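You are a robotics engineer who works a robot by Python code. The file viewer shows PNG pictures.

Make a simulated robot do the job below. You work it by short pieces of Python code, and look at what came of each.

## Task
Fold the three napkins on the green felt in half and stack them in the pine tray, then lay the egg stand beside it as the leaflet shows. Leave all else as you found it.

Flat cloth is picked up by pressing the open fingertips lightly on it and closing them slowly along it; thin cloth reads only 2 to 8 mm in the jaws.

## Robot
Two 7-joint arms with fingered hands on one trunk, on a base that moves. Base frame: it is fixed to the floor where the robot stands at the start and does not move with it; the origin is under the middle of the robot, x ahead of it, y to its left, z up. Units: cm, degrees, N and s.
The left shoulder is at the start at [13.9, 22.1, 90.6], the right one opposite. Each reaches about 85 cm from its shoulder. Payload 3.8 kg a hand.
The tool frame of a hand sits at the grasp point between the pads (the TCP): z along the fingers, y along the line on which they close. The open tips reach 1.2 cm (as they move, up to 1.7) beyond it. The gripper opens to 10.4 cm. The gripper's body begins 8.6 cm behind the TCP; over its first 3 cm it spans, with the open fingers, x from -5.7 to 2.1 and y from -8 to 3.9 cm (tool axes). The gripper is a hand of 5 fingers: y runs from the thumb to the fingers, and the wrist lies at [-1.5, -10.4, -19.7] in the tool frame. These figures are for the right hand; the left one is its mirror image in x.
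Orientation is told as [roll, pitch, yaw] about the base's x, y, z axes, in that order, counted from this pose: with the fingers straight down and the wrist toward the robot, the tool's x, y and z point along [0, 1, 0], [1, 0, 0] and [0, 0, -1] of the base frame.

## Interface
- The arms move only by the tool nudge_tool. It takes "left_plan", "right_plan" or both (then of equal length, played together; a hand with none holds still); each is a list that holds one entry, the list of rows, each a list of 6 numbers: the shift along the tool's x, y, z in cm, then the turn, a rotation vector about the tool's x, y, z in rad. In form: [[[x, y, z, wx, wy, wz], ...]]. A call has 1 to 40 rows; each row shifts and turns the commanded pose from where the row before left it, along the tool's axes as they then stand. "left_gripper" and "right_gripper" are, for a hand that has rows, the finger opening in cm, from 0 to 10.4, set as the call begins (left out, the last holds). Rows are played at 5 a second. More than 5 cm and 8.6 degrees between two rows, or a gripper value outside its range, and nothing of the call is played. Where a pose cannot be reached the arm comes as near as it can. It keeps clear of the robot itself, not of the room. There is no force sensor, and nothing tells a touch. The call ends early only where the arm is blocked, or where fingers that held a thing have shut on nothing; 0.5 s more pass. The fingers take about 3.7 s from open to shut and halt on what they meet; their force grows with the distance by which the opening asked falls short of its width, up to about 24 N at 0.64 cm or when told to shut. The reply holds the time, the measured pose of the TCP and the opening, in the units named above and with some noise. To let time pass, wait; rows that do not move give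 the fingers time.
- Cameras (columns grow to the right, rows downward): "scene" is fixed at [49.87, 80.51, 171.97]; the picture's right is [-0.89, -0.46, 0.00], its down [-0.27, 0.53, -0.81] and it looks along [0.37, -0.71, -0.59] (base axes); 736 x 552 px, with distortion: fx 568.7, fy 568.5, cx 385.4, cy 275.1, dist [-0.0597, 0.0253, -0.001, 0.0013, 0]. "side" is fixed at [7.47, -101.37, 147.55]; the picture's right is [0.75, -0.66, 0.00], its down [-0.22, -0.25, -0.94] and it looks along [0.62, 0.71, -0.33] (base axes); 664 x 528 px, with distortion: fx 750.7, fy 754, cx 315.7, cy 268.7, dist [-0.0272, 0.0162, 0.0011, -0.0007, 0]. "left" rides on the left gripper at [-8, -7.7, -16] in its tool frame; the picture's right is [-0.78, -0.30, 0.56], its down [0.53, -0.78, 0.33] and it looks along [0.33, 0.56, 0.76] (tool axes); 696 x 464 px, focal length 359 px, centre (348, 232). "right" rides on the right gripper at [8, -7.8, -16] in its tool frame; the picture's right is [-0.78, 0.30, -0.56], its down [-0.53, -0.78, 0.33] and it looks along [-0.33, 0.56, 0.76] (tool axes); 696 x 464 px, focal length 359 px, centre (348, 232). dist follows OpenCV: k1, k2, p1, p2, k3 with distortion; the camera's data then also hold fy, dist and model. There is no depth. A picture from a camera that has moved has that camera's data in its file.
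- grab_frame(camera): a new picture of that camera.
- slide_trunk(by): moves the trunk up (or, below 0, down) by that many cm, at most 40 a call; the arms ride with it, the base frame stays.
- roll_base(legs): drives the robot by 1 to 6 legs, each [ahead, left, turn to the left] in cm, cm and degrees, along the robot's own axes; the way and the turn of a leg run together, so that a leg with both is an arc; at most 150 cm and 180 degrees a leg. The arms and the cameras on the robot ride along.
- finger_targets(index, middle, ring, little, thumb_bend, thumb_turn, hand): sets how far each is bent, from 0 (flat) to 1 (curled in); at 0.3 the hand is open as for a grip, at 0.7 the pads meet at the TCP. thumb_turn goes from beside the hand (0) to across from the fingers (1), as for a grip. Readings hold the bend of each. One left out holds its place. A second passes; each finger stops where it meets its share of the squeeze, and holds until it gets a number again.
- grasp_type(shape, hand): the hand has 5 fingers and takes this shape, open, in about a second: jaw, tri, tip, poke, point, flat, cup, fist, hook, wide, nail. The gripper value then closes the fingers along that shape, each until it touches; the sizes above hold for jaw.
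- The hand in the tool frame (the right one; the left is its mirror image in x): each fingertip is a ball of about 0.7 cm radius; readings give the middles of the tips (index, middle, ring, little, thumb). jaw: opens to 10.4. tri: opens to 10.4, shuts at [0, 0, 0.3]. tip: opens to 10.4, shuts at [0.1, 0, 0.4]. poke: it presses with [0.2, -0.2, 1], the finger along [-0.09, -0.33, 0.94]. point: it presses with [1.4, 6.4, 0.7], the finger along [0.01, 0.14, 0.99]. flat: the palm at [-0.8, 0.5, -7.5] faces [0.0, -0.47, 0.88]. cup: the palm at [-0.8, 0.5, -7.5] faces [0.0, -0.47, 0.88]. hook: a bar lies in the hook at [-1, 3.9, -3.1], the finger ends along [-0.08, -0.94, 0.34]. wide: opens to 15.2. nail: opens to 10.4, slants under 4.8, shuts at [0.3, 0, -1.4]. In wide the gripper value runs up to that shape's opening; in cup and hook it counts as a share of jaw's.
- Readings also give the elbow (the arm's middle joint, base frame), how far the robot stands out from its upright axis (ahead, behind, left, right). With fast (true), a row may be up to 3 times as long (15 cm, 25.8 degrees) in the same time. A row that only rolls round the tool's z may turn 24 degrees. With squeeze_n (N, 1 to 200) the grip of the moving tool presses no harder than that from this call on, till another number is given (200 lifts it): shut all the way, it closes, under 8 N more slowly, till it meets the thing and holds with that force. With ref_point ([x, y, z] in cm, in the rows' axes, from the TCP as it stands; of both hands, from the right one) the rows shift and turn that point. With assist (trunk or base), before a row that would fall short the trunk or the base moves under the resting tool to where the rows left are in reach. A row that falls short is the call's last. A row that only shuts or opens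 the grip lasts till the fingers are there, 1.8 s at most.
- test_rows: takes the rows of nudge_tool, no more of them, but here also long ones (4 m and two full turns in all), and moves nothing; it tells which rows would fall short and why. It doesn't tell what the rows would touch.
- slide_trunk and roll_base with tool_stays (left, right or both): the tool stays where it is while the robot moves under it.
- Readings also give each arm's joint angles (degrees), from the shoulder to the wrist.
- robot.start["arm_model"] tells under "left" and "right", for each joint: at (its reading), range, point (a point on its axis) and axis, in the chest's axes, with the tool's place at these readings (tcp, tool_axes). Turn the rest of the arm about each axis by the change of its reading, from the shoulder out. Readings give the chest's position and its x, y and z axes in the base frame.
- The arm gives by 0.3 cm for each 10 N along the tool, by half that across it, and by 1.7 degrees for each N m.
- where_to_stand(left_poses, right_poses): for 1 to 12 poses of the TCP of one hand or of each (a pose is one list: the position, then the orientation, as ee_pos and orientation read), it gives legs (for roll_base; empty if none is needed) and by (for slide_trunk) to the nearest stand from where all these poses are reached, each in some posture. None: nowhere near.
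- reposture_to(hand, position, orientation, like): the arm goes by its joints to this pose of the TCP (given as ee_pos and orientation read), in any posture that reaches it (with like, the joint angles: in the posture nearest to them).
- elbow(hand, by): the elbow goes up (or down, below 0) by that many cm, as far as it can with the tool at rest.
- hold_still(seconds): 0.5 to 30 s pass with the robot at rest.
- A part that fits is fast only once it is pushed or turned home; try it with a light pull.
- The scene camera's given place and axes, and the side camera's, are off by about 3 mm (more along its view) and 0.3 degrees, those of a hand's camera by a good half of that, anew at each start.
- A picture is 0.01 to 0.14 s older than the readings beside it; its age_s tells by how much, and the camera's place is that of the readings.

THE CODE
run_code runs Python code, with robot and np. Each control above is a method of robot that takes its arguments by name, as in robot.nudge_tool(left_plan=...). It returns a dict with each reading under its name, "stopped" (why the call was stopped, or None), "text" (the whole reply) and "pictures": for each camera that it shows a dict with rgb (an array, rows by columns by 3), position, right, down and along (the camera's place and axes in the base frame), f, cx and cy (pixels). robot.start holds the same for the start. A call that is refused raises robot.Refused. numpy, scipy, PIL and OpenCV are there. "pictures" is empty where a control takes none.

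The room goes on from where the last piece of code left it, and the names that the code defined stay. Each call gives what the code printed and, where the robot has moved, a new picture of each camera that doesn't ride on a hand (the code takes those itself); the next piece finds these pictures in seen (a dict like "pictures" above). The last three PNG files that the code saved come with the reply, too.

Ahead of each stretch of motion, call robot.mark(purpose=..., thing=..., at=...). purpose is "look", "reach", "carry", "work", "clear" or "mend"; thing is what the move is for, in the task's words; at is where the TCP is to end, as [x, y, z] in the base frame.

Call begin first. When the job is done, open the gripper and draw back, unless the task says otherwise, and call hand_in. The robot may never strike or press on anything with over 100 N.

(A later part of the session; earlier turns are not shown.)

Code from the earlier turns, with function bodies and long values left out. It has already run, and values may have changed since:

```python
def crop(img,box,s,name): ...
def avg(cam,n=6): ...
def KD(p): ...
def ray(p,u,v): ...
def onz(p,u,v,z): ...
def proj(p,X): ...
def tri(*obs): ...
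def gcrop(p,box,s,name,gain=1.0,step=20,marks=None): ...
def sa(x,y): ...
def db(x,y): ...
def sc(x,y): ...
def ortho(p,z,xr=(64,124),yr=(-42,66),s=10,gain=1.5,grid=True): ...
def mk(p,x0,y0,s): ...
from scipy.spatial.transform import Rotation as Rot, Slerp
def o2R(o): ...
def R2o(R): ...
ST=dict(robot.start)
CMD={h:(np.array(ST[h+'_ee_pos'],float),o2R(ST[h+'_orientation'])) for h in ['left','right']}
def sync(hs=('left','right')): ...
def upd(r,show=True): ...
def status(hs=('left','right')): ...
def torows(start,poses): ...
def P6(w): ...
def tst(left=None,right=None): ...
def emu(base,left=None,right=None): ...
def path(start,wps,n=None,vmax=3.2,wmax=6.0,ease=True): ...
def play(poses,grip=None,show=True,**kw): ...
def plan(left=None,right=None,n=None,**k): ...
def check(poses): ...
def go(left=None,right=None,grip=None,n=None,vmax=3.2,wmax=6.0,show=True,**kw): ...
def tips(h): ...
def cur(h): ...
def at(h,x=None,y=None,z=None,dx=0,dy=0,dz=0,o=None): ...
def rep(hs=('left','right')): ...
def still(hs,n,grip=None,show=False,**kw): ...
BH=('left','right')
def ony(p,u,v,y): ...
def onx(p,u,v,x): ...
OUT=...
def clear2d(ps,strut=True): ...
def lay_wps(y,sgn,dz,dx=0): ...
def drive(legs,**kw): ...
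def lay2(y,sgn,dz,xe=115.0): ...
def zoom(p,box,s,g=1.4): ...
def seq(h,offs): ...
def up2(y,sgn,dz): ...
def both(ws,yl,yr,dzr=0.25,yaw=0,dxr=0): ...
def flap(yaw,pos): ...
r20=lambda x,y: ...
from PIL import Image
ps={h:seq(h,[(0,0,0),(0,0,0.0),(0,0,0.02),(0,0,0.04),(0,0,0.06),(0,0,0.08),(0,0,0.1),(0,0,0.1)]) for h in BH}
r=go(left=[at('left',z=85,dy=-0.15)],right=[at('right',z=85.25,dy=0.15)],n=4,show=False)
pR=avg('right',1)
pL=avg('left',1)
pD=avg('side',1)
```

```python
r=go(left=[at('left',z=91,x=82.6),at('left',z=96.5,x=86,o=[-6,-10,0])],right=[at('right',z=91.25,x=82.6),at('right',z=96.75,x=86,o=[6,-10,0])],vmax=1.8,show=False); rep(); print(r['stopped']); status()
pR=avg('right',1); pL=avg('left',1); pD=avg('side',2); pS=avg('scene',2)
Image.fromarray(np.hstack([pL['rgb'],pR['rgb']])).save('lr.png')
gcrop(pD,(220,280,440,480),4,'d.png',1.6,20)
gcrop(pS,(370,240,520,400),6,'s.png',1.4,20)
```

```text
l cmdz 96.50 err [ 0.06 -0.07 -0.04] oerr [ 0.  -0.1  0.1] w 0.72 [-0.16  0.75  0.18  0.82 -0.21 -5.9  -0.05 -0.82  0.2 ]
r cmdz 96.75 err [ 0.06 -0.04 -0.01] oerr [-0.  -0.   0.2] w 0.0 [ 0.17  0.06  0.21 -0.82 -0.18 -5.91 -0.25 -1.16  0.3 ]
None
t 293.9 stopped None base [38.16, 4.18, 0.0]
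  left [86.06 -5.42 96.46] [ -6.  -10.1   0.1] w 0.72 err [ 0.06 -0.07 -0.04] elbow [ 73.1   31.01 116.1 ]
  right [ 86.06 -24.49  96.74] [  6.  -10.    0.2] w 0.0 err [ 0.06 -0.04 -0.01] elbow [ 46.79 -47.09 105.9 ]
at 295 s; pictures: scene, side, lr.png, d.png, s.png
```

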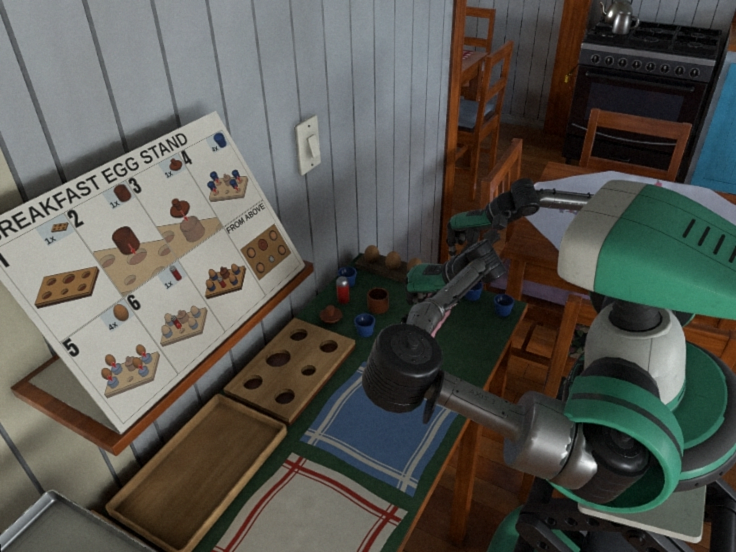

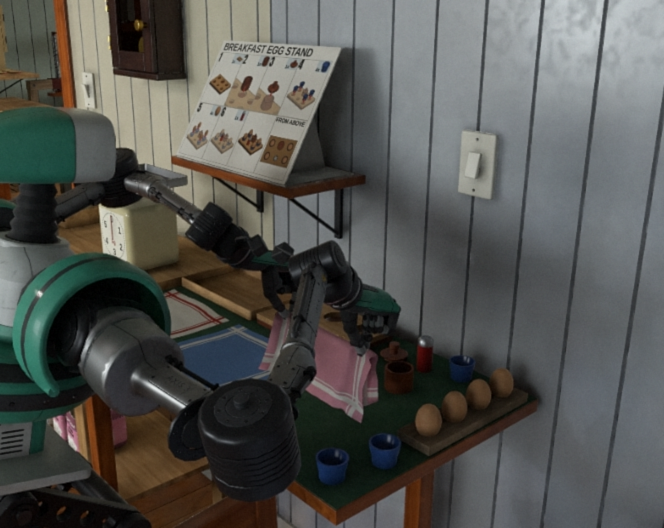

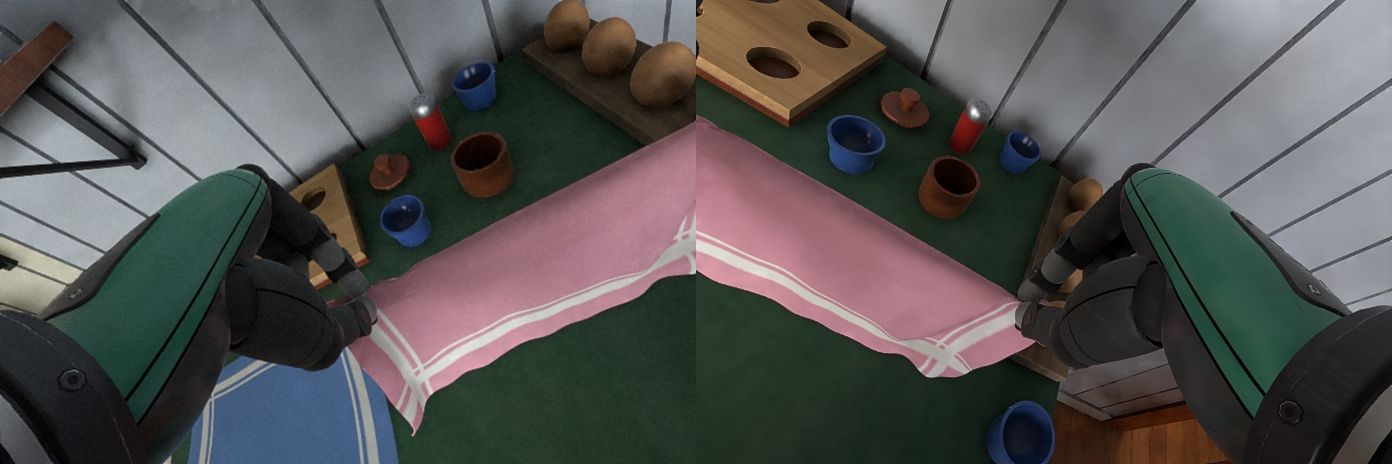

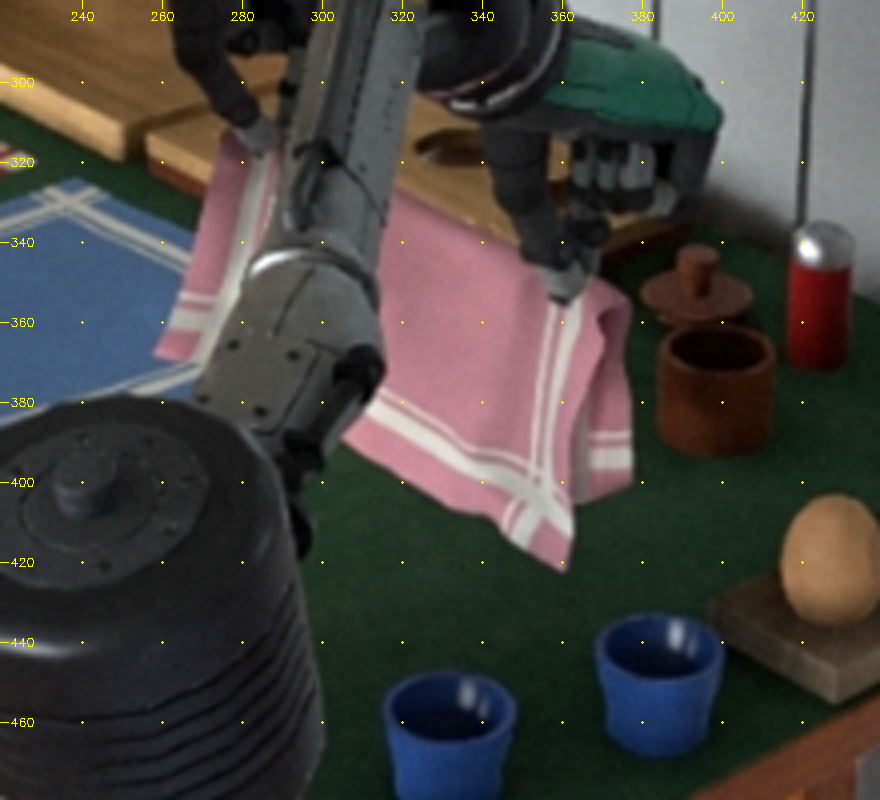

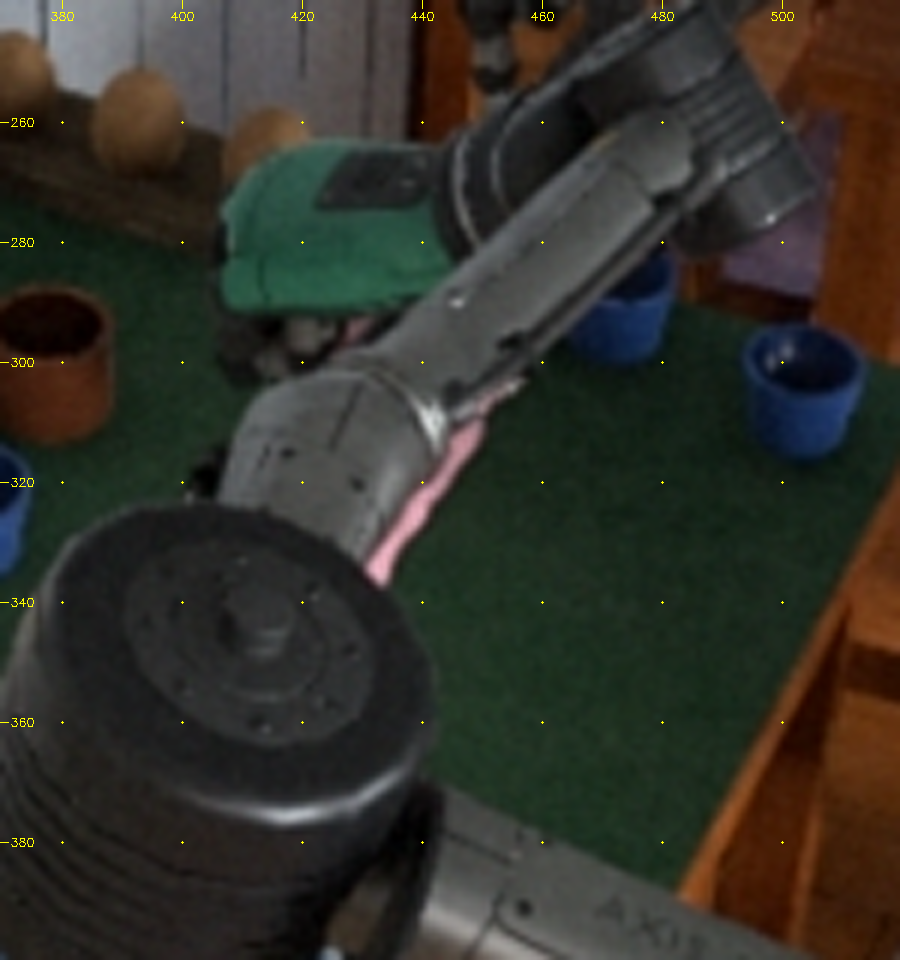

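```python
for y in (-25,-26,-27,-28):
    print(y,'near',np.round(ony(pD,360,422.5,y),1),'far',np.round(ony(pD,377.5,400,y),1),'crease',np.round(ony(pD,374,351,y),1))
print(tri((pD,360,422.5),(pR,235,377)))
print(tri((pD,258,368),(pL,415,436)))
```

```text
-25 near [ 84.5 -25.   83. ] far [ 88.5 -25.   85.7] crease [ 87.3 -25.   95. ]
-26 near [ 83.5 -26.   83.8] far [ 87.4 -26.   86.5] crease [ 86.3 -26.   95.7]
-27 near [ 82.5 -27.   84.7] far [ 86.4 -27.   87.3] crease [ 85.2 -27.   96.4]
-28 near [ 81.5 -28.   85.5] far [ 85.3 -28.   88.1] crease [ 84.2 -28.   97.1]
(array([ 85.21, -23.89,  82.09]), [0.29, 0.29])
(array([81.23, -2.26, 85.4 ]), [0.33, 0.33])
at 295 s; pictures: none, as the robot has not moved
```

```python
pR=avg('right',2); pL=avg('left',2); pD=avg('side',4)
gcrop(pR,(170,270,370,400),5,'r.png',1.4,20)
gcrop(pL,(320,180,696,450),2.6,'l.png',1.4,20)
gcrop(pD,(330,335,400,430),10,'d.png',1.6,10)
rep()
```

```text
l cmdz 96.50 err [ 0.06 -0.07 -0.04] oerr [ 0.  -0.1  0.1] w 0.72 [-0.16  0.75  0.18  0.82 -0.21 -5.9  -0.05 -0.82  0.2 ]
r cmdz 96.75 err [ 0.06 -0.04 -0.01] oerr [-0.  -0.   0.2] w 0.0 [ 0.17  0.06  0.21 -0.82 -0.18 -5.91 -0.25 -1.16  0.3 ]
at 295 s; pictures: r.png, l.png, d.png
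```

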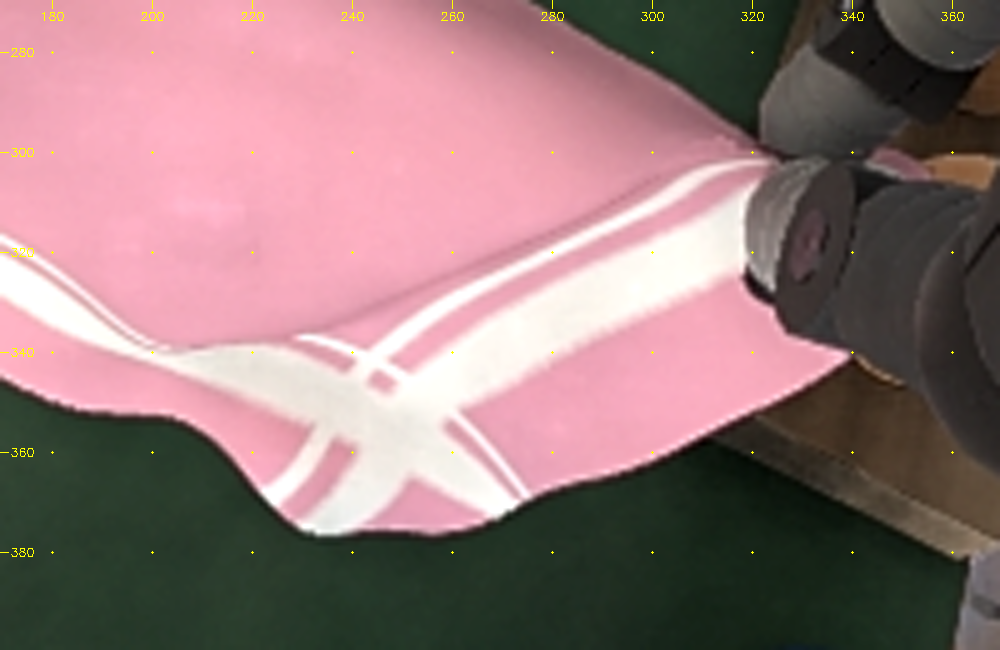

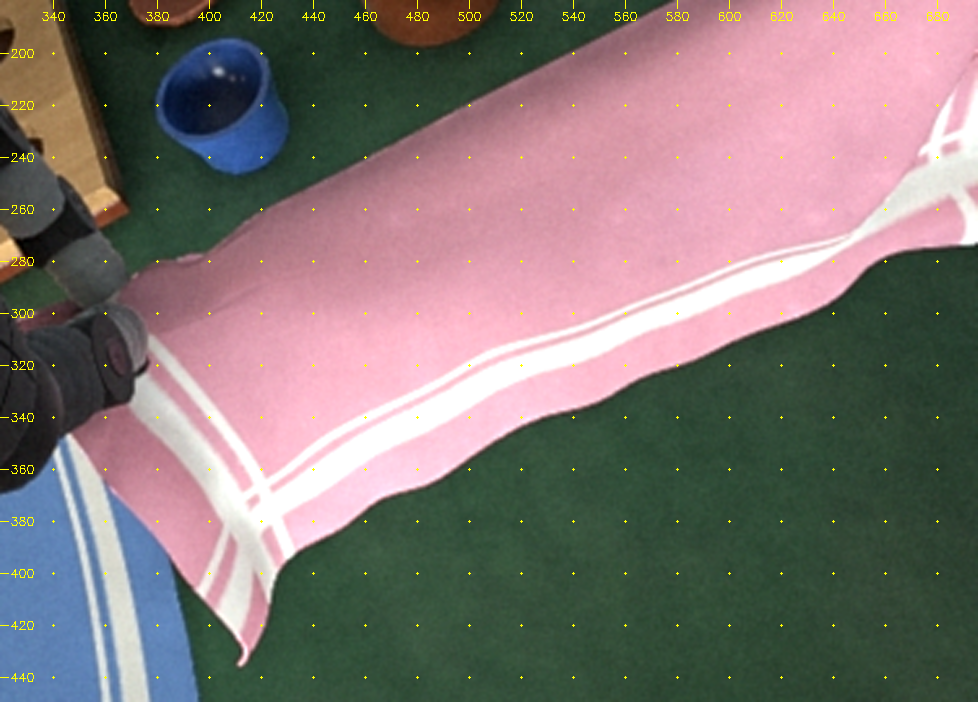

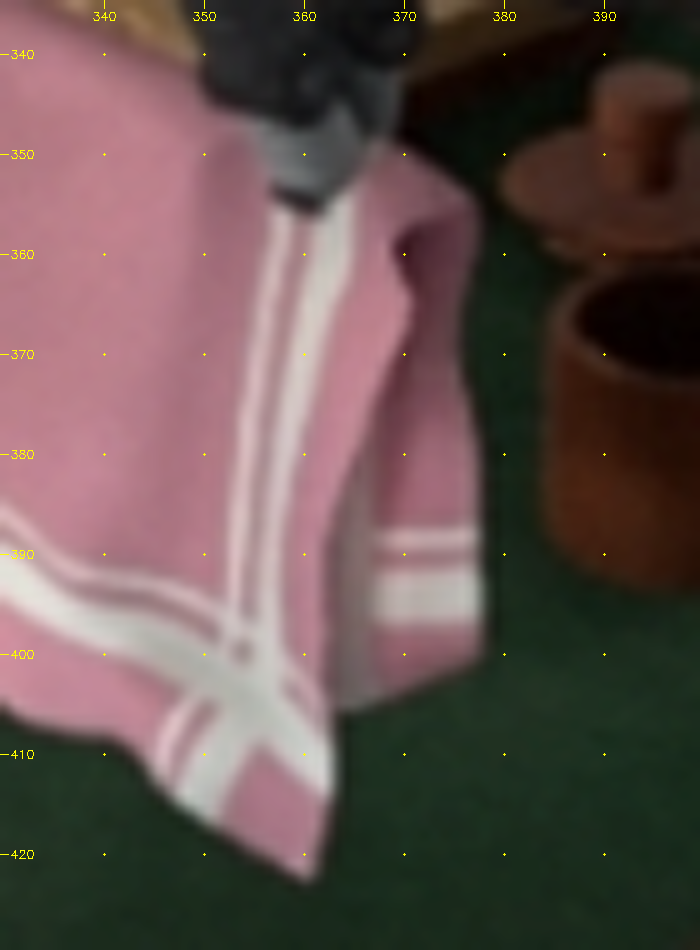

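```python
a=tri((pD,352.8,397.3),(pR,245,342),(pL,679.5,237)); print(a)
b=tri((pD,349.5,416),(pR,235,376)); print(b)
T=tips('right'); c=(T[0]+T[4])/2; print('pinch R',c,np.linalg.norm(a[0]-c),np.linalg.norm(b[0]-c))
for y in (-23,-24,-25,-26): 
    f=ony(pD,365,405.5,y); print(y,np.round(f,1),np.linalg.norm(f-c))
T=tips('left'); cl=(T[0]+T[4])/2; print('pinch L',cl)
e=tri((pD,263,353.5),(pL,398,406)); print(e, np.linalg.norm(e[0]-cl))
d,o=ray(pL,421.5,368)[::-1] if False else (None,None)
```

```text
(array([ 85.68, -22.51,  86.45]), [0.44, 0.28, 0.19])
(array([ 84.2 , -23.22,  83.68]), [0.33, 0.33])
pinch R [ 85.56 -24.5   96.39] 10.143051976103534 12.8448117375058
-23 [ 87.6 -23.   84.1] 12.517881090636076
-24 [ 86.6 -24.   84.9] 11.505674847707372
-25 [ 85.6 -25.   85.8] 10.651962777649379
-26 [ 84.5 -26.   86.6] 9.99743061716814
pinch L [86.06 -5.54 96.28]
(array([82.41, -2.61, 88.09]), [0.51, 0.51]) 9.429317616179345
at 295 s; pictures: none, as the robot has not moved
```

```python
print(OUT)
for pit in (-45,-50,-55,-60,-65):
    print(pit,[np.round(clear2d([P6([x,50.2,z,-6,pit,0])])[0],1) for x,z in ((101,97),(106,96),(110,95),(112,94.5),(113,94),(113,93),(114,93))])
for x,z,pit in ((112,92,-50),(107.5,87.8,-30),(107.5,87.8,-20),(105,85.5,-12),(102.8,83,-5),(102.8,83,0)):
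    print(x,z,pit,clear2d([P6([x,50.2,z,-6,pit,0])]))
W=[(92,97.3,-35),(101,97.2,-52),(108,95.6,-60),(112.8,94.2,-60),(112.3,92,-55),(107.5,87.8,-30),(102.8,83,-5)]
b=both(W,50.2,31.2)
emu([38.15,33.5],b['left'],b['right'])
```

```text
[[  1.6   0. ]
 [  3.7   4.2]
 [  4.6   8.3]
 [  2.9   9.9]
 [  0.7  11.2]
 [ -2.4  12.8]
 [ -3.   15.1]
 [ -4.5  17.7]
 [ -5.8  20.8]
 [ -7.3  23.2]
 [-10.4  24.7]
 [-14.   24. ]]
-45 [np.float64(5.5), np.float64(4.1), np.float64(2.4), np.float64(1.6), np.float64(1.4), np.float64(2.2), np.float64(1.6)]
-50 [np.float64(6.0), np.float64(4.8), np.float64(3.1), np.float64(2.3), np.float64(2.1), np.float64(2.9), np.float64(2.3)]
-55 [np.float64(6.7), np.float64(5.7), np.float64(3.8), np.float64(3.0), np.float64(2.8), np.float64(3.6), np.float64(3.0)]
-60 [np.float64(7.4), np.float64(6.4), np.float64(4.6), np.float64(3.8), np.float64(3.6), np.float64(4.4), np.float64(3.7)]
-65 [np.float64(8.2), np.float64(7.0), np.float64(5.4), np.float64(4.6), np.float64(4.3), np.float64(5.1), np.float64(4.5)]
112 92 -50 (np.float64(4.284948771904393), 'strut', 0)
107.5 87.8 -30 (np.float64(7.903432035348038), 'strut', 0)
107.5 87.8 -20 (np.float64(6.998783665367743), 'strut', 0)
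105 85.5 -12 (np.float64(8.503969179270175), 'shelf', 0)
102.8 83 -5 (np.float64(9.03402252832911), 'shelf', 0)
102.8 83 0 (np.float64(7.092042911460962), 'shelf', 0)
[38.15, 33.5] ['every row is in reach']
at 295 s; pictures: scene, side
```

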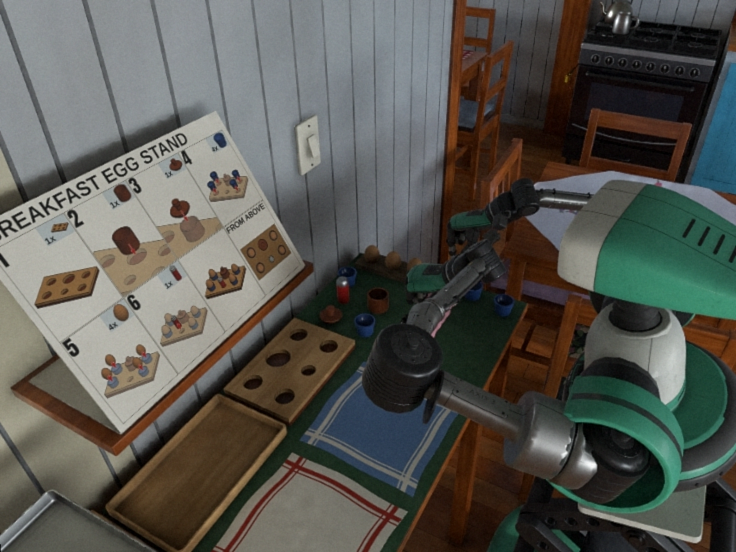

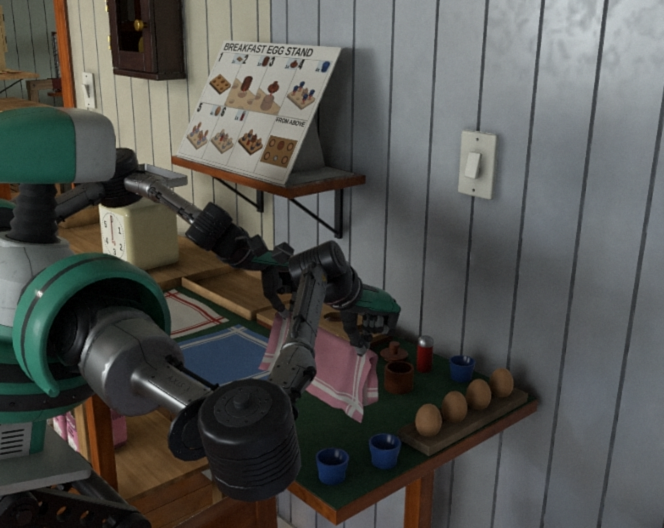

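```python
robot.mark(purpose='carry',thing='pink napkin into the pine tray',at=[102.8,31.2,83.2])
r=drive([[0,29.3,0]]); rep()
sep=CMD['left'][0][1]-CMD['right'][0][1]; print('sep',sep)
YL=40.7+sep/2+0.1; YR=YL-sep; print(YL,YR)
b=dict(left=[[89,40,97.2,-6,-22,0],[95,YL,97.4,-6,-40,0]],right=[[89,40-sep,97.45,6,-22,0],[95,YR,97.65,6,-40,0]])
r=go(**b,vmax=2.6,show=True); rep()
```

```text
t 297.2 stopped None base [38.22, 33.19, -0.5]
  left [86.09 23.46 96.38] [-5.9 -9.9 -0.1] w 0.72 err [0. 0. 0.] elbow [ 73.31  59.71 116.1 ]
  right [86.1   4.39 96.77] [  6. -10.   0.] w 0.0 err [0. 0. 0.] elbow [ 46.72 -18.11 105.91]
l cmdz 96.38 err [0. 0. 0.] oerr [-0.  0.  0.] w 0.72 [-0.16  0.75  0.18  0.82 -0.21 -5.9  -0.05 -0.82  0.2 ]
r cmdz 96.77 err [0. 0. 0.] oerr [-0. -0.  0.] w 0.0 [ 0.17  0.06  0.21 -0.82 -0.18 -5.91 -0.25 -1.16  0.3 ]
sep 19.07
50.335 31.265
t 301.2 stopped None base [38.22, 33.14, -0.5]
  left [95.   50.23 97.43] [ -5.9 -39.9  -0.3] w 0.72 err [ 0.   -0.11  0.03] elbow [ 57.69  81.9  109.8 ]
  right [95.01 31.13 97.66] [  6.3 -40.1  -0.2] w 0.0 err [ 0.01 -0.14  0.01] elbow [ 69.19  -2.89 117.28]
l cmdz 97.40 err [ 0.   -0.11  0.03] oerr [ 0.1  0.1 -0.3] w 0.72 [-0.21  0.65  0.28  0.82 -0.21 -5.9  -0.05 -0.82  0.2 ]
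r cmdz 97.65 err [ 0.01 -0.14  0.01] oerr [ 0.3 -0.1 -0.2] w 0.0 [ 0.17  0.06  0.21 -0.82 -0.18 -5.91 -0.25 -1.16  0.3 ]
at 302 s; pictures: scene, side
```

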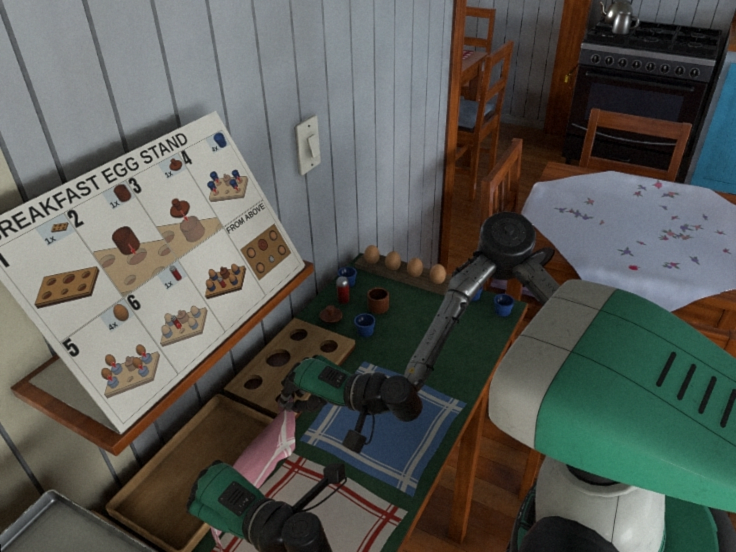

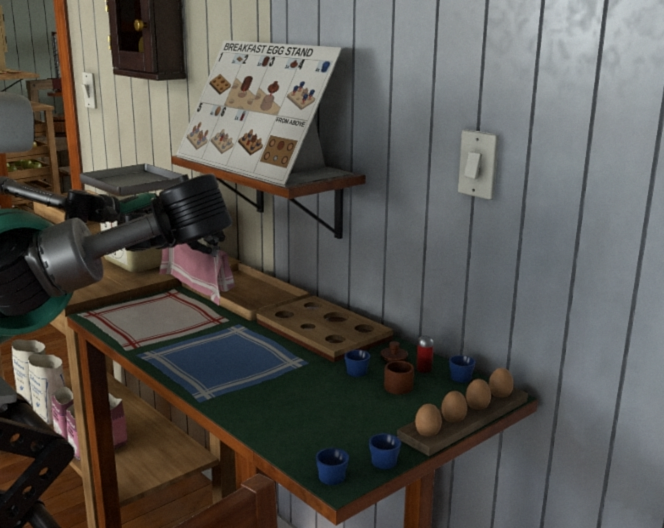

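```python
def wrist(h):
    R=o2R(ST[h+'_orientation']); return np.array(ST[h+'_ee_pos'])+R@np.array([1.5 if h=='left' else -1.5,-10.4,-19.7])
def segd(a,b,P):
    a,b,P=map(np.array,(a,b,P)); t=np.clip((P-a)@(b-a)/((b-a)@(b-a)),0,1); return np.linalg.norm(a+t*(b-a)-P)
def panclear():
    e=ST['left_elbow']; w=wrist('left')
    pts=[(88,y,106) for y in np.arange(63.4,85,1)]+[(x,63.4,106) for x in np.arange(88,108,1)]
    return round(min(segd(e,w,P) for P in pts),1)
b=both([(100.5,97.3,-46),(105.5,96.2,-50)],YL,YR)
r=go(**b,vmax=2.2,show=True); print('wrist',wrist('left'),'pan',panclear())
pD=avg('side',1); pS=avg('scene',1)
gcrop(pD,(60,150,340,340),3.4,'d.png',1.5,20)
gcrop(pS,(0,340,400,552),2.4,'s.png',1.4,20)
```

```text
right hand would fall short: row 6, 7 (row 6: joint 1, 2 at its end (1 is at the shoulder); short by 1.8 cm and 1.0 degrees; another posture of the arm reaches the last pose; with assist the robot looks for a place from which the rows are in reach)
left fingertips at the last pose, as now bent (base frame): [[106.1, 50.0, 96.6], [100.9, 51.7, 99.8], [100.3, 53.4, 100.0], [100.1, 54.7, 100.1], [105.1, 50.2, 95.5]]
right fingertips at the last pose, as now bent (base frame): [[105.7, 31.4, 96.4], [100.9, 29.7, 100.0], [100.4, 28.0, 100.2], [100.0, 26.7, 100.2], [105.0, 31.0, 95.4]]
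Traceback (most recent call last):
  File "code109", line 11, in <module>
    r=go(**b,vmax=2.2,show=True); print('wrist',wrist('left'),'pan',panclear())
  File "code13", line 45, in go
    assert check(ps)
           ~~~~~^^^^
AssertionError
at 303 s; pictures: scene, side
```

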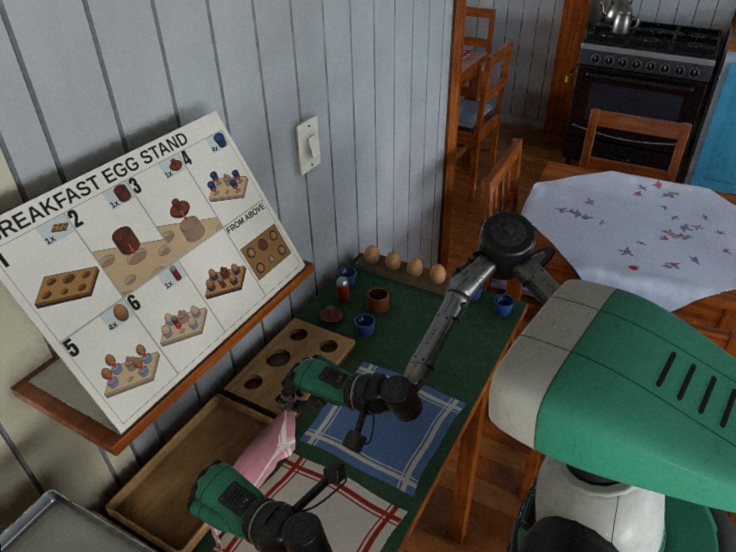

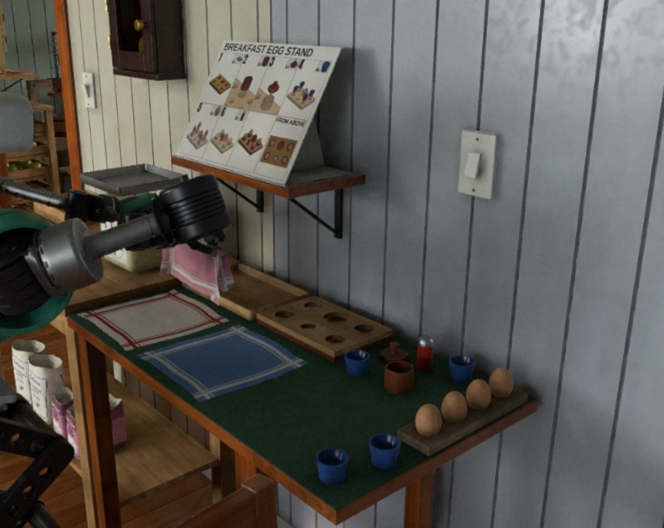

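```python
print(ST['right_joint angles'],ST['left_joint angles'],ST['chest position'],ST['chest axes'])
AM=robot.start['arm_model']
def fk(h,q,chest=None):
    m=AM[h]; T=np.eye(4)
    for i in range(7):
        ax=np.array(m['axis'][i],float); ax/=np.linalg.norm(ax); pt=np.array(m['point'][i],float)
        R=Rot.from_rotvec(ax*np.radians(q[i]-m['at'][i])).as_matrix()
        A=np.eye(4);A[:3,:3]=R;A[:3,3]=pt-R@pt
        if i==3: E=(T@np.r_[pt,1])[:3]
        T=T@A
    p=(T@np.r_[m['tcp'],1])[:3]; R=T[:3,:3]@np.array(m['tool_axes']).T
    cp,ca=chest if chest else (np.array(ST['chest position']),np.array(ST['chest axes']).T)
    return cp+ca@p, ca@R, cp+ca@E
p,R,E=fk('right',ST['right_joint angles']); print(p,R2o(R),E)
from scipy.optimize import least_squares
def ikfam(h,w,q0,ez,chest=None):
    p,R=P6(w); lo,hi=np.array(AM[h]['range']).T
    def f(q):
        a,B,E=fk(h,q,chest); return np.r_[a-p,30*Rot.from_matrix(R.T@B).as_rotvec(),0.3*(E[2]-ez)]
    s=least_squares(f,np.clip(q0,lo+.1,hi-.1),bounds=(lo,hi)); return s.x,np.abs(s.fun[:6]).max(),fk(h,s.x,chest)[2]
for w in (cur('right'),[105.5,YR,96.4,6,-50,0],[113,YR,94.4,6,-52,0],[107.5,YR,88,6,-30,0],[102.8,YR,83.2,6,-5,0]):
    q=np.array(ST['right_joint angles']); print(np.round(w,1))
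    for ez in (117,113,109,105,101,97):
        q,e,E=ikfam('right',w,q,ez); print('   ',ez,np.round(q),round(e,2),np.round(E))
```

```text
[-53.2, 146.7, 63.8, 125.8, 18.5, -77.0, 114.2] [115.8, 70.8, -108.3, 135.4, 9.6, -58.5, 95.2] [41.43, 33.23, 108.81] [[0.9753, -0.0057, -0.2207], [0.0058, 1.0, -0.0001], [0.2207, -0.0012, 0.9753]]
[94.97 31.14 97.71] [  6.25 -40.1   -0.23] [ 69.23  -2.85 117.31]
[ 95.   31.3  97.6   6.  -40.    0. ]
    117 [-54. 147.  65. 126.  18. -77. 113.] 0.0 [ 69.  -3. 117.]
    113 [-64. 144.  74. 126.  15. -79. 106.] 0.0 [ 70.  -4. 113.]
    109 [-66. 143.  76. 126.  14. -80. 104.] 0.03 [ 70.  -4. 112.]
    105 [-66. 143.  75. 126.  14. -80. 104.] 0.08 [ 70.  -4. 112.]
    101 [-66. 143.  75. 126.  14. -80. 104.] 0.12 [ 70.  -4. 112.]
    97 [-66. 143.  75. 126.  14. -79. 104.] 0.16 [ 70.  -4. 112.]
[105.5  31.3  96.4   6.  -50.    0. ]
    117 [-66. 147.  67. 107.  -1. -65. 113.] 1.21 [ 71.  -3. 112.]
    113 [-66. 147.  67. 107.  -1. -65. 113.] 1.22 [ 71.  -3. 112.]
    109 [-66. 147.  67. 107.  -1. -65. 113.] 1.23 [ 71.  -3. 112.]
    105 [-66. 147.  67. 107.  -1. -65. 114.] 1.24 [ 71.  -3. 112.]
    101 [-66. 147.  67. 107.  -1. -65. 114.] 1.25 [ 71.  -3. 112.]
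    97 [-66. 147.  67. 107.  -1. -65. 114.] 1.25 [ 71.  -3. 112.]
[113.   31.3  94.4   6.  -52.    0. ]
    117 [-66. 147.  64.  96.  -6. -52. 119.] 3.77 [ 71.  -3. 112.]
    113 [-66. 147.  64.  96.  -6. -52. 119.] 3.77 [ 71.  -3. 112.]
    109 [-66. 147.  64.  96.  -6. -52. 119.] 3.78 [ 71.  -3. 112.]
    105 [-66. 147.  64.  96.  -6. -52. 119.] 3.79 [ 71.  -3. 112.]
    101 [-66. 147.  63.  96.  -6. -53. 119.] 3.8 [ 71.  -3. 112.]
    97 [-66. 147.  63.  96.  -6. -53. 119.] 3.81 [ 71.  -3. 112.]
[107.5  31.3  88.    6.  -30.    0. ]
    117 [-66. 147.  65. 100.  20. -51. 106.] 2.82 [ 71.  -3. 112.]
    113 [-66. 147.  65. 100.  20. -51. 106.] 2.83 [ 71.  -3. 112.]
    109 [-66. 147.  65. 100.  20. -51. 106.] 2.84 [ 71.  -3. 112.]
    105 [-66. 147.  65. 100.  19. -51. 106.] 2.84 [ 71.  -3. 112.]
    101 [-66. 147.  65. 100.  19. -51. 106.] 2.85 [ 71.  -3. 112.]
    97 [-66. 147.  65. 100.  19. -51. 106.] 2.86 [ 71.  -3. 112.]
[102.8  31.3  83.2   6.   -5.    0. ]
    117 [-66. 147.  67.  98.  53. -50.  85.] 2.94 [ 71.  -3. 112.]
    113 [-66. 147.  67.  98.  53. -49.  85.] 2.94 [ 71.  -3. 112.]
    109 [-66. 147.  67.  98.  53. -49.  85.] 2.95 [ 71.  -3. 112.]
    105 [-66. 147.  67.  98.  53. -49.  85.] 2.95 [ 71.  -3. 112.]
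    101 [-66. 147.  67.  98.  53. -49.  86.] 2.96 [ 71.  -3. 112.]
    97 [-66. 147.  67.  98.  53. -49.  86.] 2.96 [ 71.  -3. 112.]
at 303 s; pictures: none, as the robot has not moved
```

```python
def chest_at(dx,dy,dth,dz=0):
    b=np.array(ST['robot x, y, heading'][:2]+[0.]); Rz=Rot.from_euler('z',dth,degrees=True).as_matrix()
    return b+np.array([dx,dy,dz])+Rz@(np.array(ST['chest position'])-b), Rz@np.array(ST['chest axes']).T
def ikm(h,w,q0,chest=None):
    p,R=P6(w); lo,hi=np.array(AM[h]['range']).T
    def f(q):
        a,B,E=fk(h,q,chest); m=np.maximum(0,8-np.minimum(q-lo,hi-q))
        return np.r_[a-p,30*Rot.from_matrix(R.T@B).as_rotvec(),0.02*m,0.001*(q-q0)]
    s=least_squares(f,np.clip(q0,lo+.1,hi-.1),bounds=(lo,hi)); return s.x,np.abs(s.fun[:6]).max(),np.minimum(s.x-lo,hi-s.x).min(),fk(h,s.x,chest)[2]
WL=[(95,97.4,-40),(105.5,96.2,-50),(113,94.2,-52),(107.5,87.8,-30),(102.8,83,-5)]
b=both(WL,YL,YR)
for d in ((0,0,10,0),(0,0,15,0),(0,0,20,0),(2,0,15,0),(0,3,15,0),(0,0,15,-5),(0,0,15,5),(0,0,0,-8)):
    ch=chest_at(*d); out=[]
    for h in BH:
        q=np.array(ST[h+'_joint angles']); o=[]
        for w in b[h]:
            q,e,m,E=ikm(h,w,q,ch); o.append((round(e,1),int(m)))
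        out.append(o)
    print(d,'L',out[0],'R',out[1])
```

```text
(0, 0, 10, 0) L [(np.float64(0.0), 17), (np.float64(0.0), 40), (np.float64(0.0), 44), (np.float64(0.0), 33), (np.float64(0.0), 36)] R [(np.float64(0.0), 9), (np.float64(0.0), 8), (np.float64(0.0), 1), (np.float64(0.0), 4), (np.float64(0.0), 4)]
(0, 0, 15, 0) L [(np.float64(0.0), 21), (np.float64(0.0), 44), (np.float64(0.0), 45), (np.float64(0.0), 33), (np.float64(0.0), 38)] R [(np.float64(0.0), 5), (np.float64(0.0), 10), (np.float64(0.0), 7), (np.float64(0.0), 10), (np.float64(0.0), 10)]
(0, 0, 20, 0) L [(np.float64(0.0), 26), (np.float64(0.0), 46), (np.float64(0.0), 36), (np.float64(0.0), 32), (np.float64(0.0), 37)] R [(np.float64(0.0), 1), (np.float64(0.0), 11), (np.float64(0.0), 7), (np.float64(0.0), 10), (np.float64(0.0), 11)]
(2, 0, 15, 0) L [(np.float64(0.0), 17), (np.float64(0.0), 40), (np.float64(0.0), 45), (np.float64(0.0), 34), (np.float64(0.0), 36)] R [(np.float64(0.0), 2), (np.float64(0.0), 11), (np.float64(0.0), 7), (np.float64(0.0), 10), (np.float64(0.0), 10)]
(0, 3, 15, 0) L [(np.float64(0.0), 22), (np.float64(0.0), 44), (np.float64(0.0), 41), (np.float64(0.0), 35), (np.float64(0.0), 40)] R [(np.float64(0.0), 2), (np.float64(0.0), 10), (np.float64(0.0), 7), (np.float64(0.0), 12), (np.float64(0.0), 13)]
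(0, 0, 15, -5) L [(np.float64(0.0), 21), (np.float64(0.0), 44), (np.float64(0.0), 46), (np.float64(0.0), 37), (np.float64(0.0), 43)] R [(np.float64(0.0), 5), (np.float64(0.0), 15), (np.float64(0.0), 9), (np.float64(0.0), 11), (np.float64(0.0), 11)]
(0, 0, 15, 5) L [(np.float64(0.0), 23), (np.float64(0.0), 42), (np.float64(0.0), 43), (np.float64(0.0), 30), (np.float64(0.0), 32)] R [(np.float64(0.0), 7), (np.float64(0.0), 7), (np.float64(0.0), 3), (np.float64(0.0), 6), (np.float64(0.0), 7)]
(0, 0, 0, -8) L [(np.float64(0.0), 9), (np.float64(0.0), 29), (np.float64(0.0), 45), (np.float64(0.0), 39), (np.float64(0.0), 42)] R [(np.float64(0.0), 4), (np.float64(0.1), 0), (np.float64(2.6), 0), (np.float64(1.6), 0), (np.float64(2.0), 0)]
at 303 s; pictures: none, as the robot has not moved
```

```python
r=drive([[0,0,14]],tool_stays='both'); rep(); print(ST['right_joint angles'],ST['left_joint angles'])
b=both([(100.5,97.3,-46),(105.5,96.2,-50),(112.5,94.5,-52),(112.3,92,-48),(107.5,87.8,-30),(102.8,83,-5)],YL,YR)
print(check(plan(b['left'],b['right'],None,vmax=2.2)))
```

```text
t 305.6 stopped None base [37.82, 33.2, 13.8]
  left [94.97 50.31 97.43] [ -5.8 -39.9   0. ] w 0.72 err [0. 0. 0.] elbow [ 56.21  80.7  110.9 ]
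  right [94.91 31.21 97.66] [  6.  -39.9   0.3] w 0.0 err [0. 0. 0.] elbow [ 72.69  -3.7  116.12]
l cmdz 97.43 err [0. 0. 0.] oerr [0. 0. 0.] w 0.72 [-0.21  0.65  0.28  0.82 -0.21 -5.9  -0.05 -0.82  0.2 ]
r cmdz 97.66 err [0. 0. 0.] oerr [-0. -0. -0.] w 0.0 [ 0.17  0.06  0.21 -0.82 -0.18 -5.91 -0.25 -1.16  0.3 ]
[-47.3, 126.5, 56.3, 138.0, 16.7, -83.2, 112.3] [112.7, 47.6, -104.1, 123.4, 11.2, -55.3, 97.0]
True
at 306 s; pictures: scene, side
```

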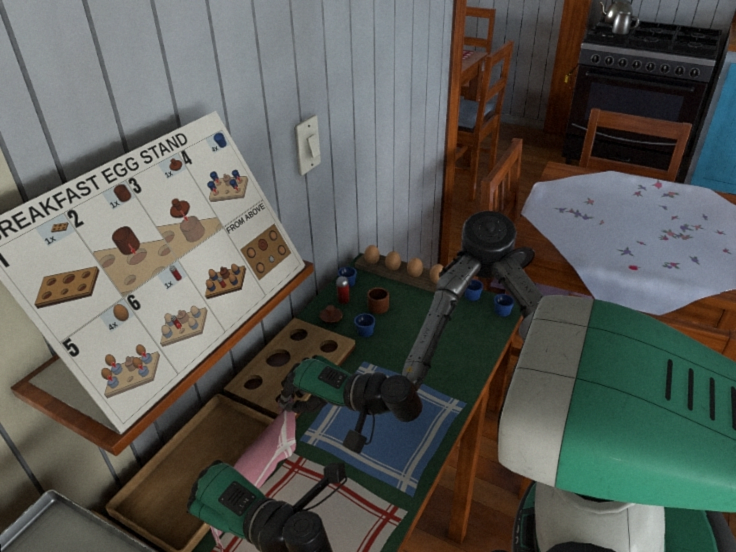

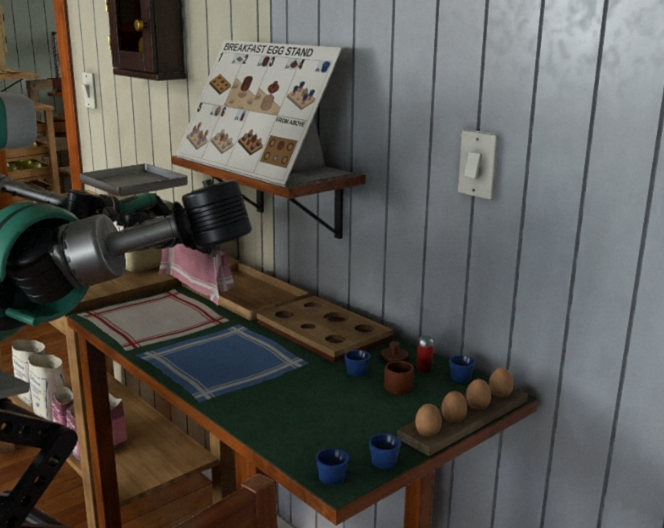

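```python
b=both([(100.5,97.3,-46),(105.5,96.4,-50),(109,95.6,-52)],YL,YR)
r=go(**b,vmax=2.2,show=True); print('wrist',wrist('left'),'pan',panclear()); rep()
pD=avg('side',2); pS=avg('scene',2); pL=avg('left',1); pR=avg('right',1)
gcrop(pD,(100,170,340,340),4,'d.png',1.5,20)
gcrop(pS,(0,340,400,552),2.4,'s.png',1.4,20)
Image.fromarray(np.hstack([pL['rgb'],pR['rgb']])).save('lr.png')
```

```text
t 313.0 stopped None base [37.82, 33.2, 13.7]
  left [109.    50.3   95.62] [ -5.7 -51.8  -0.2] w 0.72 err [-0.   -0.04  0.02] elbow [ 62.7   74.79 106.4 ]
  right [109.01  31.22  95.85] [  5.8 -51.9   0. ] w 0.0 err [ 0.01 -0.05  0.  ] elbow [ 75.91   0.31 113.91]
wrist [87.29 53.82 99.48] pan 9.3
l cmdz 95.60 err [-0.   -0.04  0.02] oerr [ 0.3  0.2 -0.2] w 0.72 [-0.21  0.65  0.28  0.82 -0.21 -5.9  -0.05 -0.82  0.2 ]
r cmdz 95.85 err [ 0.01 -0.05  0.  ] oerr [-0.2  0.1  0. ] w 0.0 [ 0.25  0.02  0.37 -0.82 -0.18 -5.91 -0.25 -1.16  0.3 ]
at 313 s; pictures: scene, side, d.png, s.png, lr.png
```

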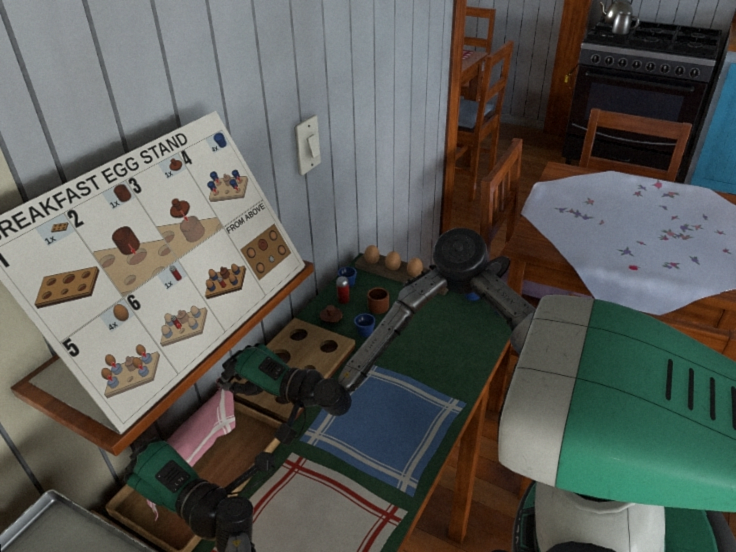

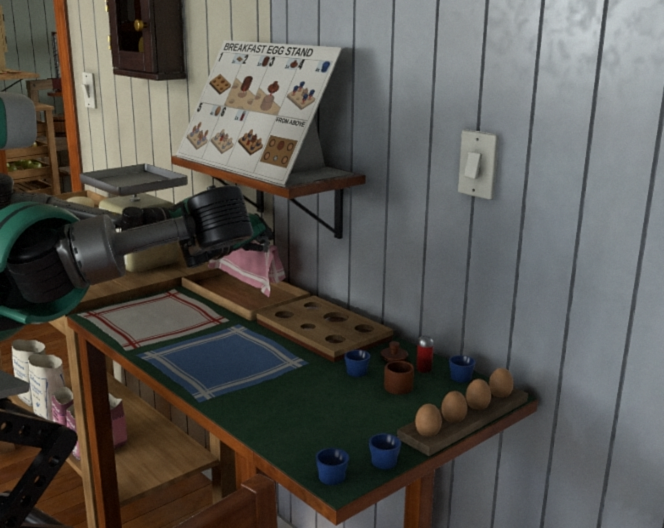

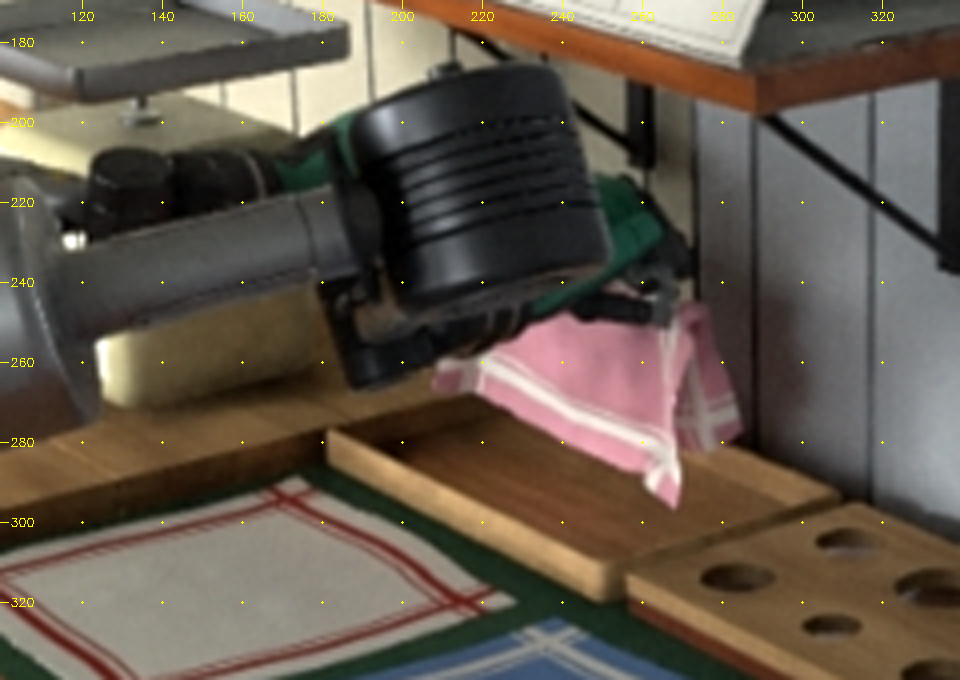

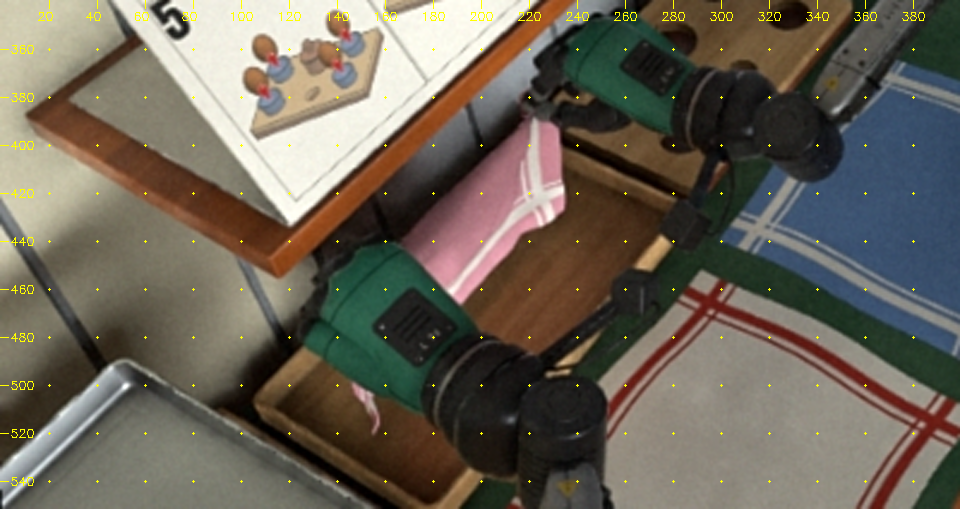

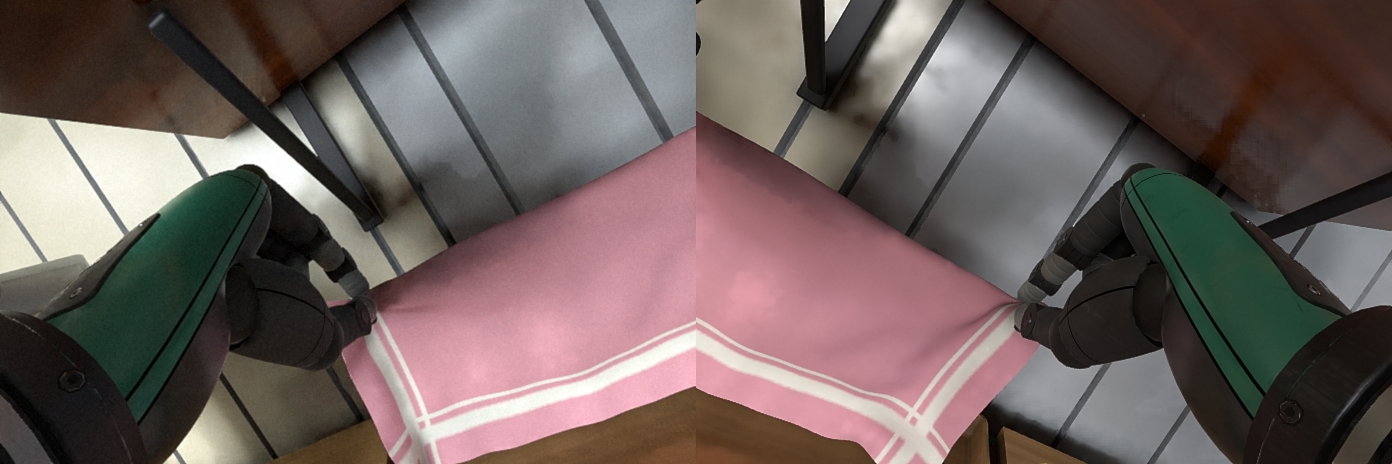

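```python
print(tri((pD,268.5,296.5),(pS,234,427)), tri((pD,208,266),(pS,155,519.5)))
for y in (29,31,33): print(np.round(ony(pD,285,277,y),1), np.round(ony(pD,276,282,y),1))
print(tri((pL,696,345),(pR,0,345)))
for u,v in ((450,455),(520,432),(600,415),(690,386)): print([np.round(onx(pL,u,v,x),1) for x in (109,110,111)])
```

```text
(array([109.16,  30.9 ,  82.42]), [0.11, 0.11]) (array([107.06,  53.45,  84.62]), [0.01, 0.01])
[112.6  29.   86.9] [109.9  29.   86.3]
[114.3  31.   86. ] [111.5  31.   85.4]
[115.9  33.   85.1] [113.   33.   84.5]
(array([100.04,  40.71,  93.13]), [0.1, 0.1])
[array([109. ,  50.4,  85.4]), array([110. ,  50.8,  84.6]), array([111. ,  51.2,  83.8])]
[array([109. ,  46.5,  85.2]), array([110. ,  46.6,  84.4]), array([111. ,  46.8,  83.6])]
[array([109. ,  42.6,  84.6]), array([110. ,  42.5,  83.7]), array([111. ,  42.5,  82.9])]
[array([109. ,  38.5,  84.4]), array([110. ,  38.2,  83.5]), array([111. ,  37.9,  82.7])]
at 313 s; pictures: none, as the robot has not moved
```

```python
b=both([(112.6,94.8,-53),(113.7,93.7,-52),(113.2,92.2,-48),(111.0,90.2,-40)],YL,YR)
ps=plan(b['left'],b['right'],None,vmax=1.0,wmax=4); print(clear2d(ps['left']),len(ps['left'])); assert check(ps)
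r=play(ps); print('pan',panclear()); rep()
pD=avg('side',2); pS=avg('scene',2); pL=avg('left',1); pR=avg('right',1)
gcrop(pD,(160,200,340,340),5,'d.png',1.5,20)
gcrop(pS,(80,340,340,552),3.6,'s.png',1.4,20)
Image.fromarray(np.hstack([pL['rgb'],pR['rgb']])).save('lr.png')
```

```text
(np.float64(2.019543148445449), 'strut', 6) 15
t 316.6 stopped None base [37.82, 33.2, 13.7]
  left [110.97  50.32  90.19] [ -5.8 -40.   -0.2] w 0.72 err [-0.03 -0.02 -0.01] elbow [ 64.59  72.3  107.1 ]
  right [111.04  31.24  90.41] [  5.9 -39.9   0.1] w 0.0 err [ 0.04 -0.03 -0.04] elbow [ 76.73   1.59 113.21]
pan 8.3
l cmdz 90.20 err [-0.03 -0.02 -0.01] oerr [ 0.2 -0.  -0.2] w 0.72 [-0.21  0.65  0.28  0.82 -0.21 -5.9  -0.05 -0.82  0.2 ]
r cmdz 90.45 err [ 0.04 -0.03 -0.04] oerr [-0.1  0.1  0.1] w 0.0 [ 0.25  0.02  0.37 -0.82 -0.18 -5.91 -0.25 -1.16  0.3 ]
at 320 s; pictures: scene, side, d.png, s.png, lr.png
```

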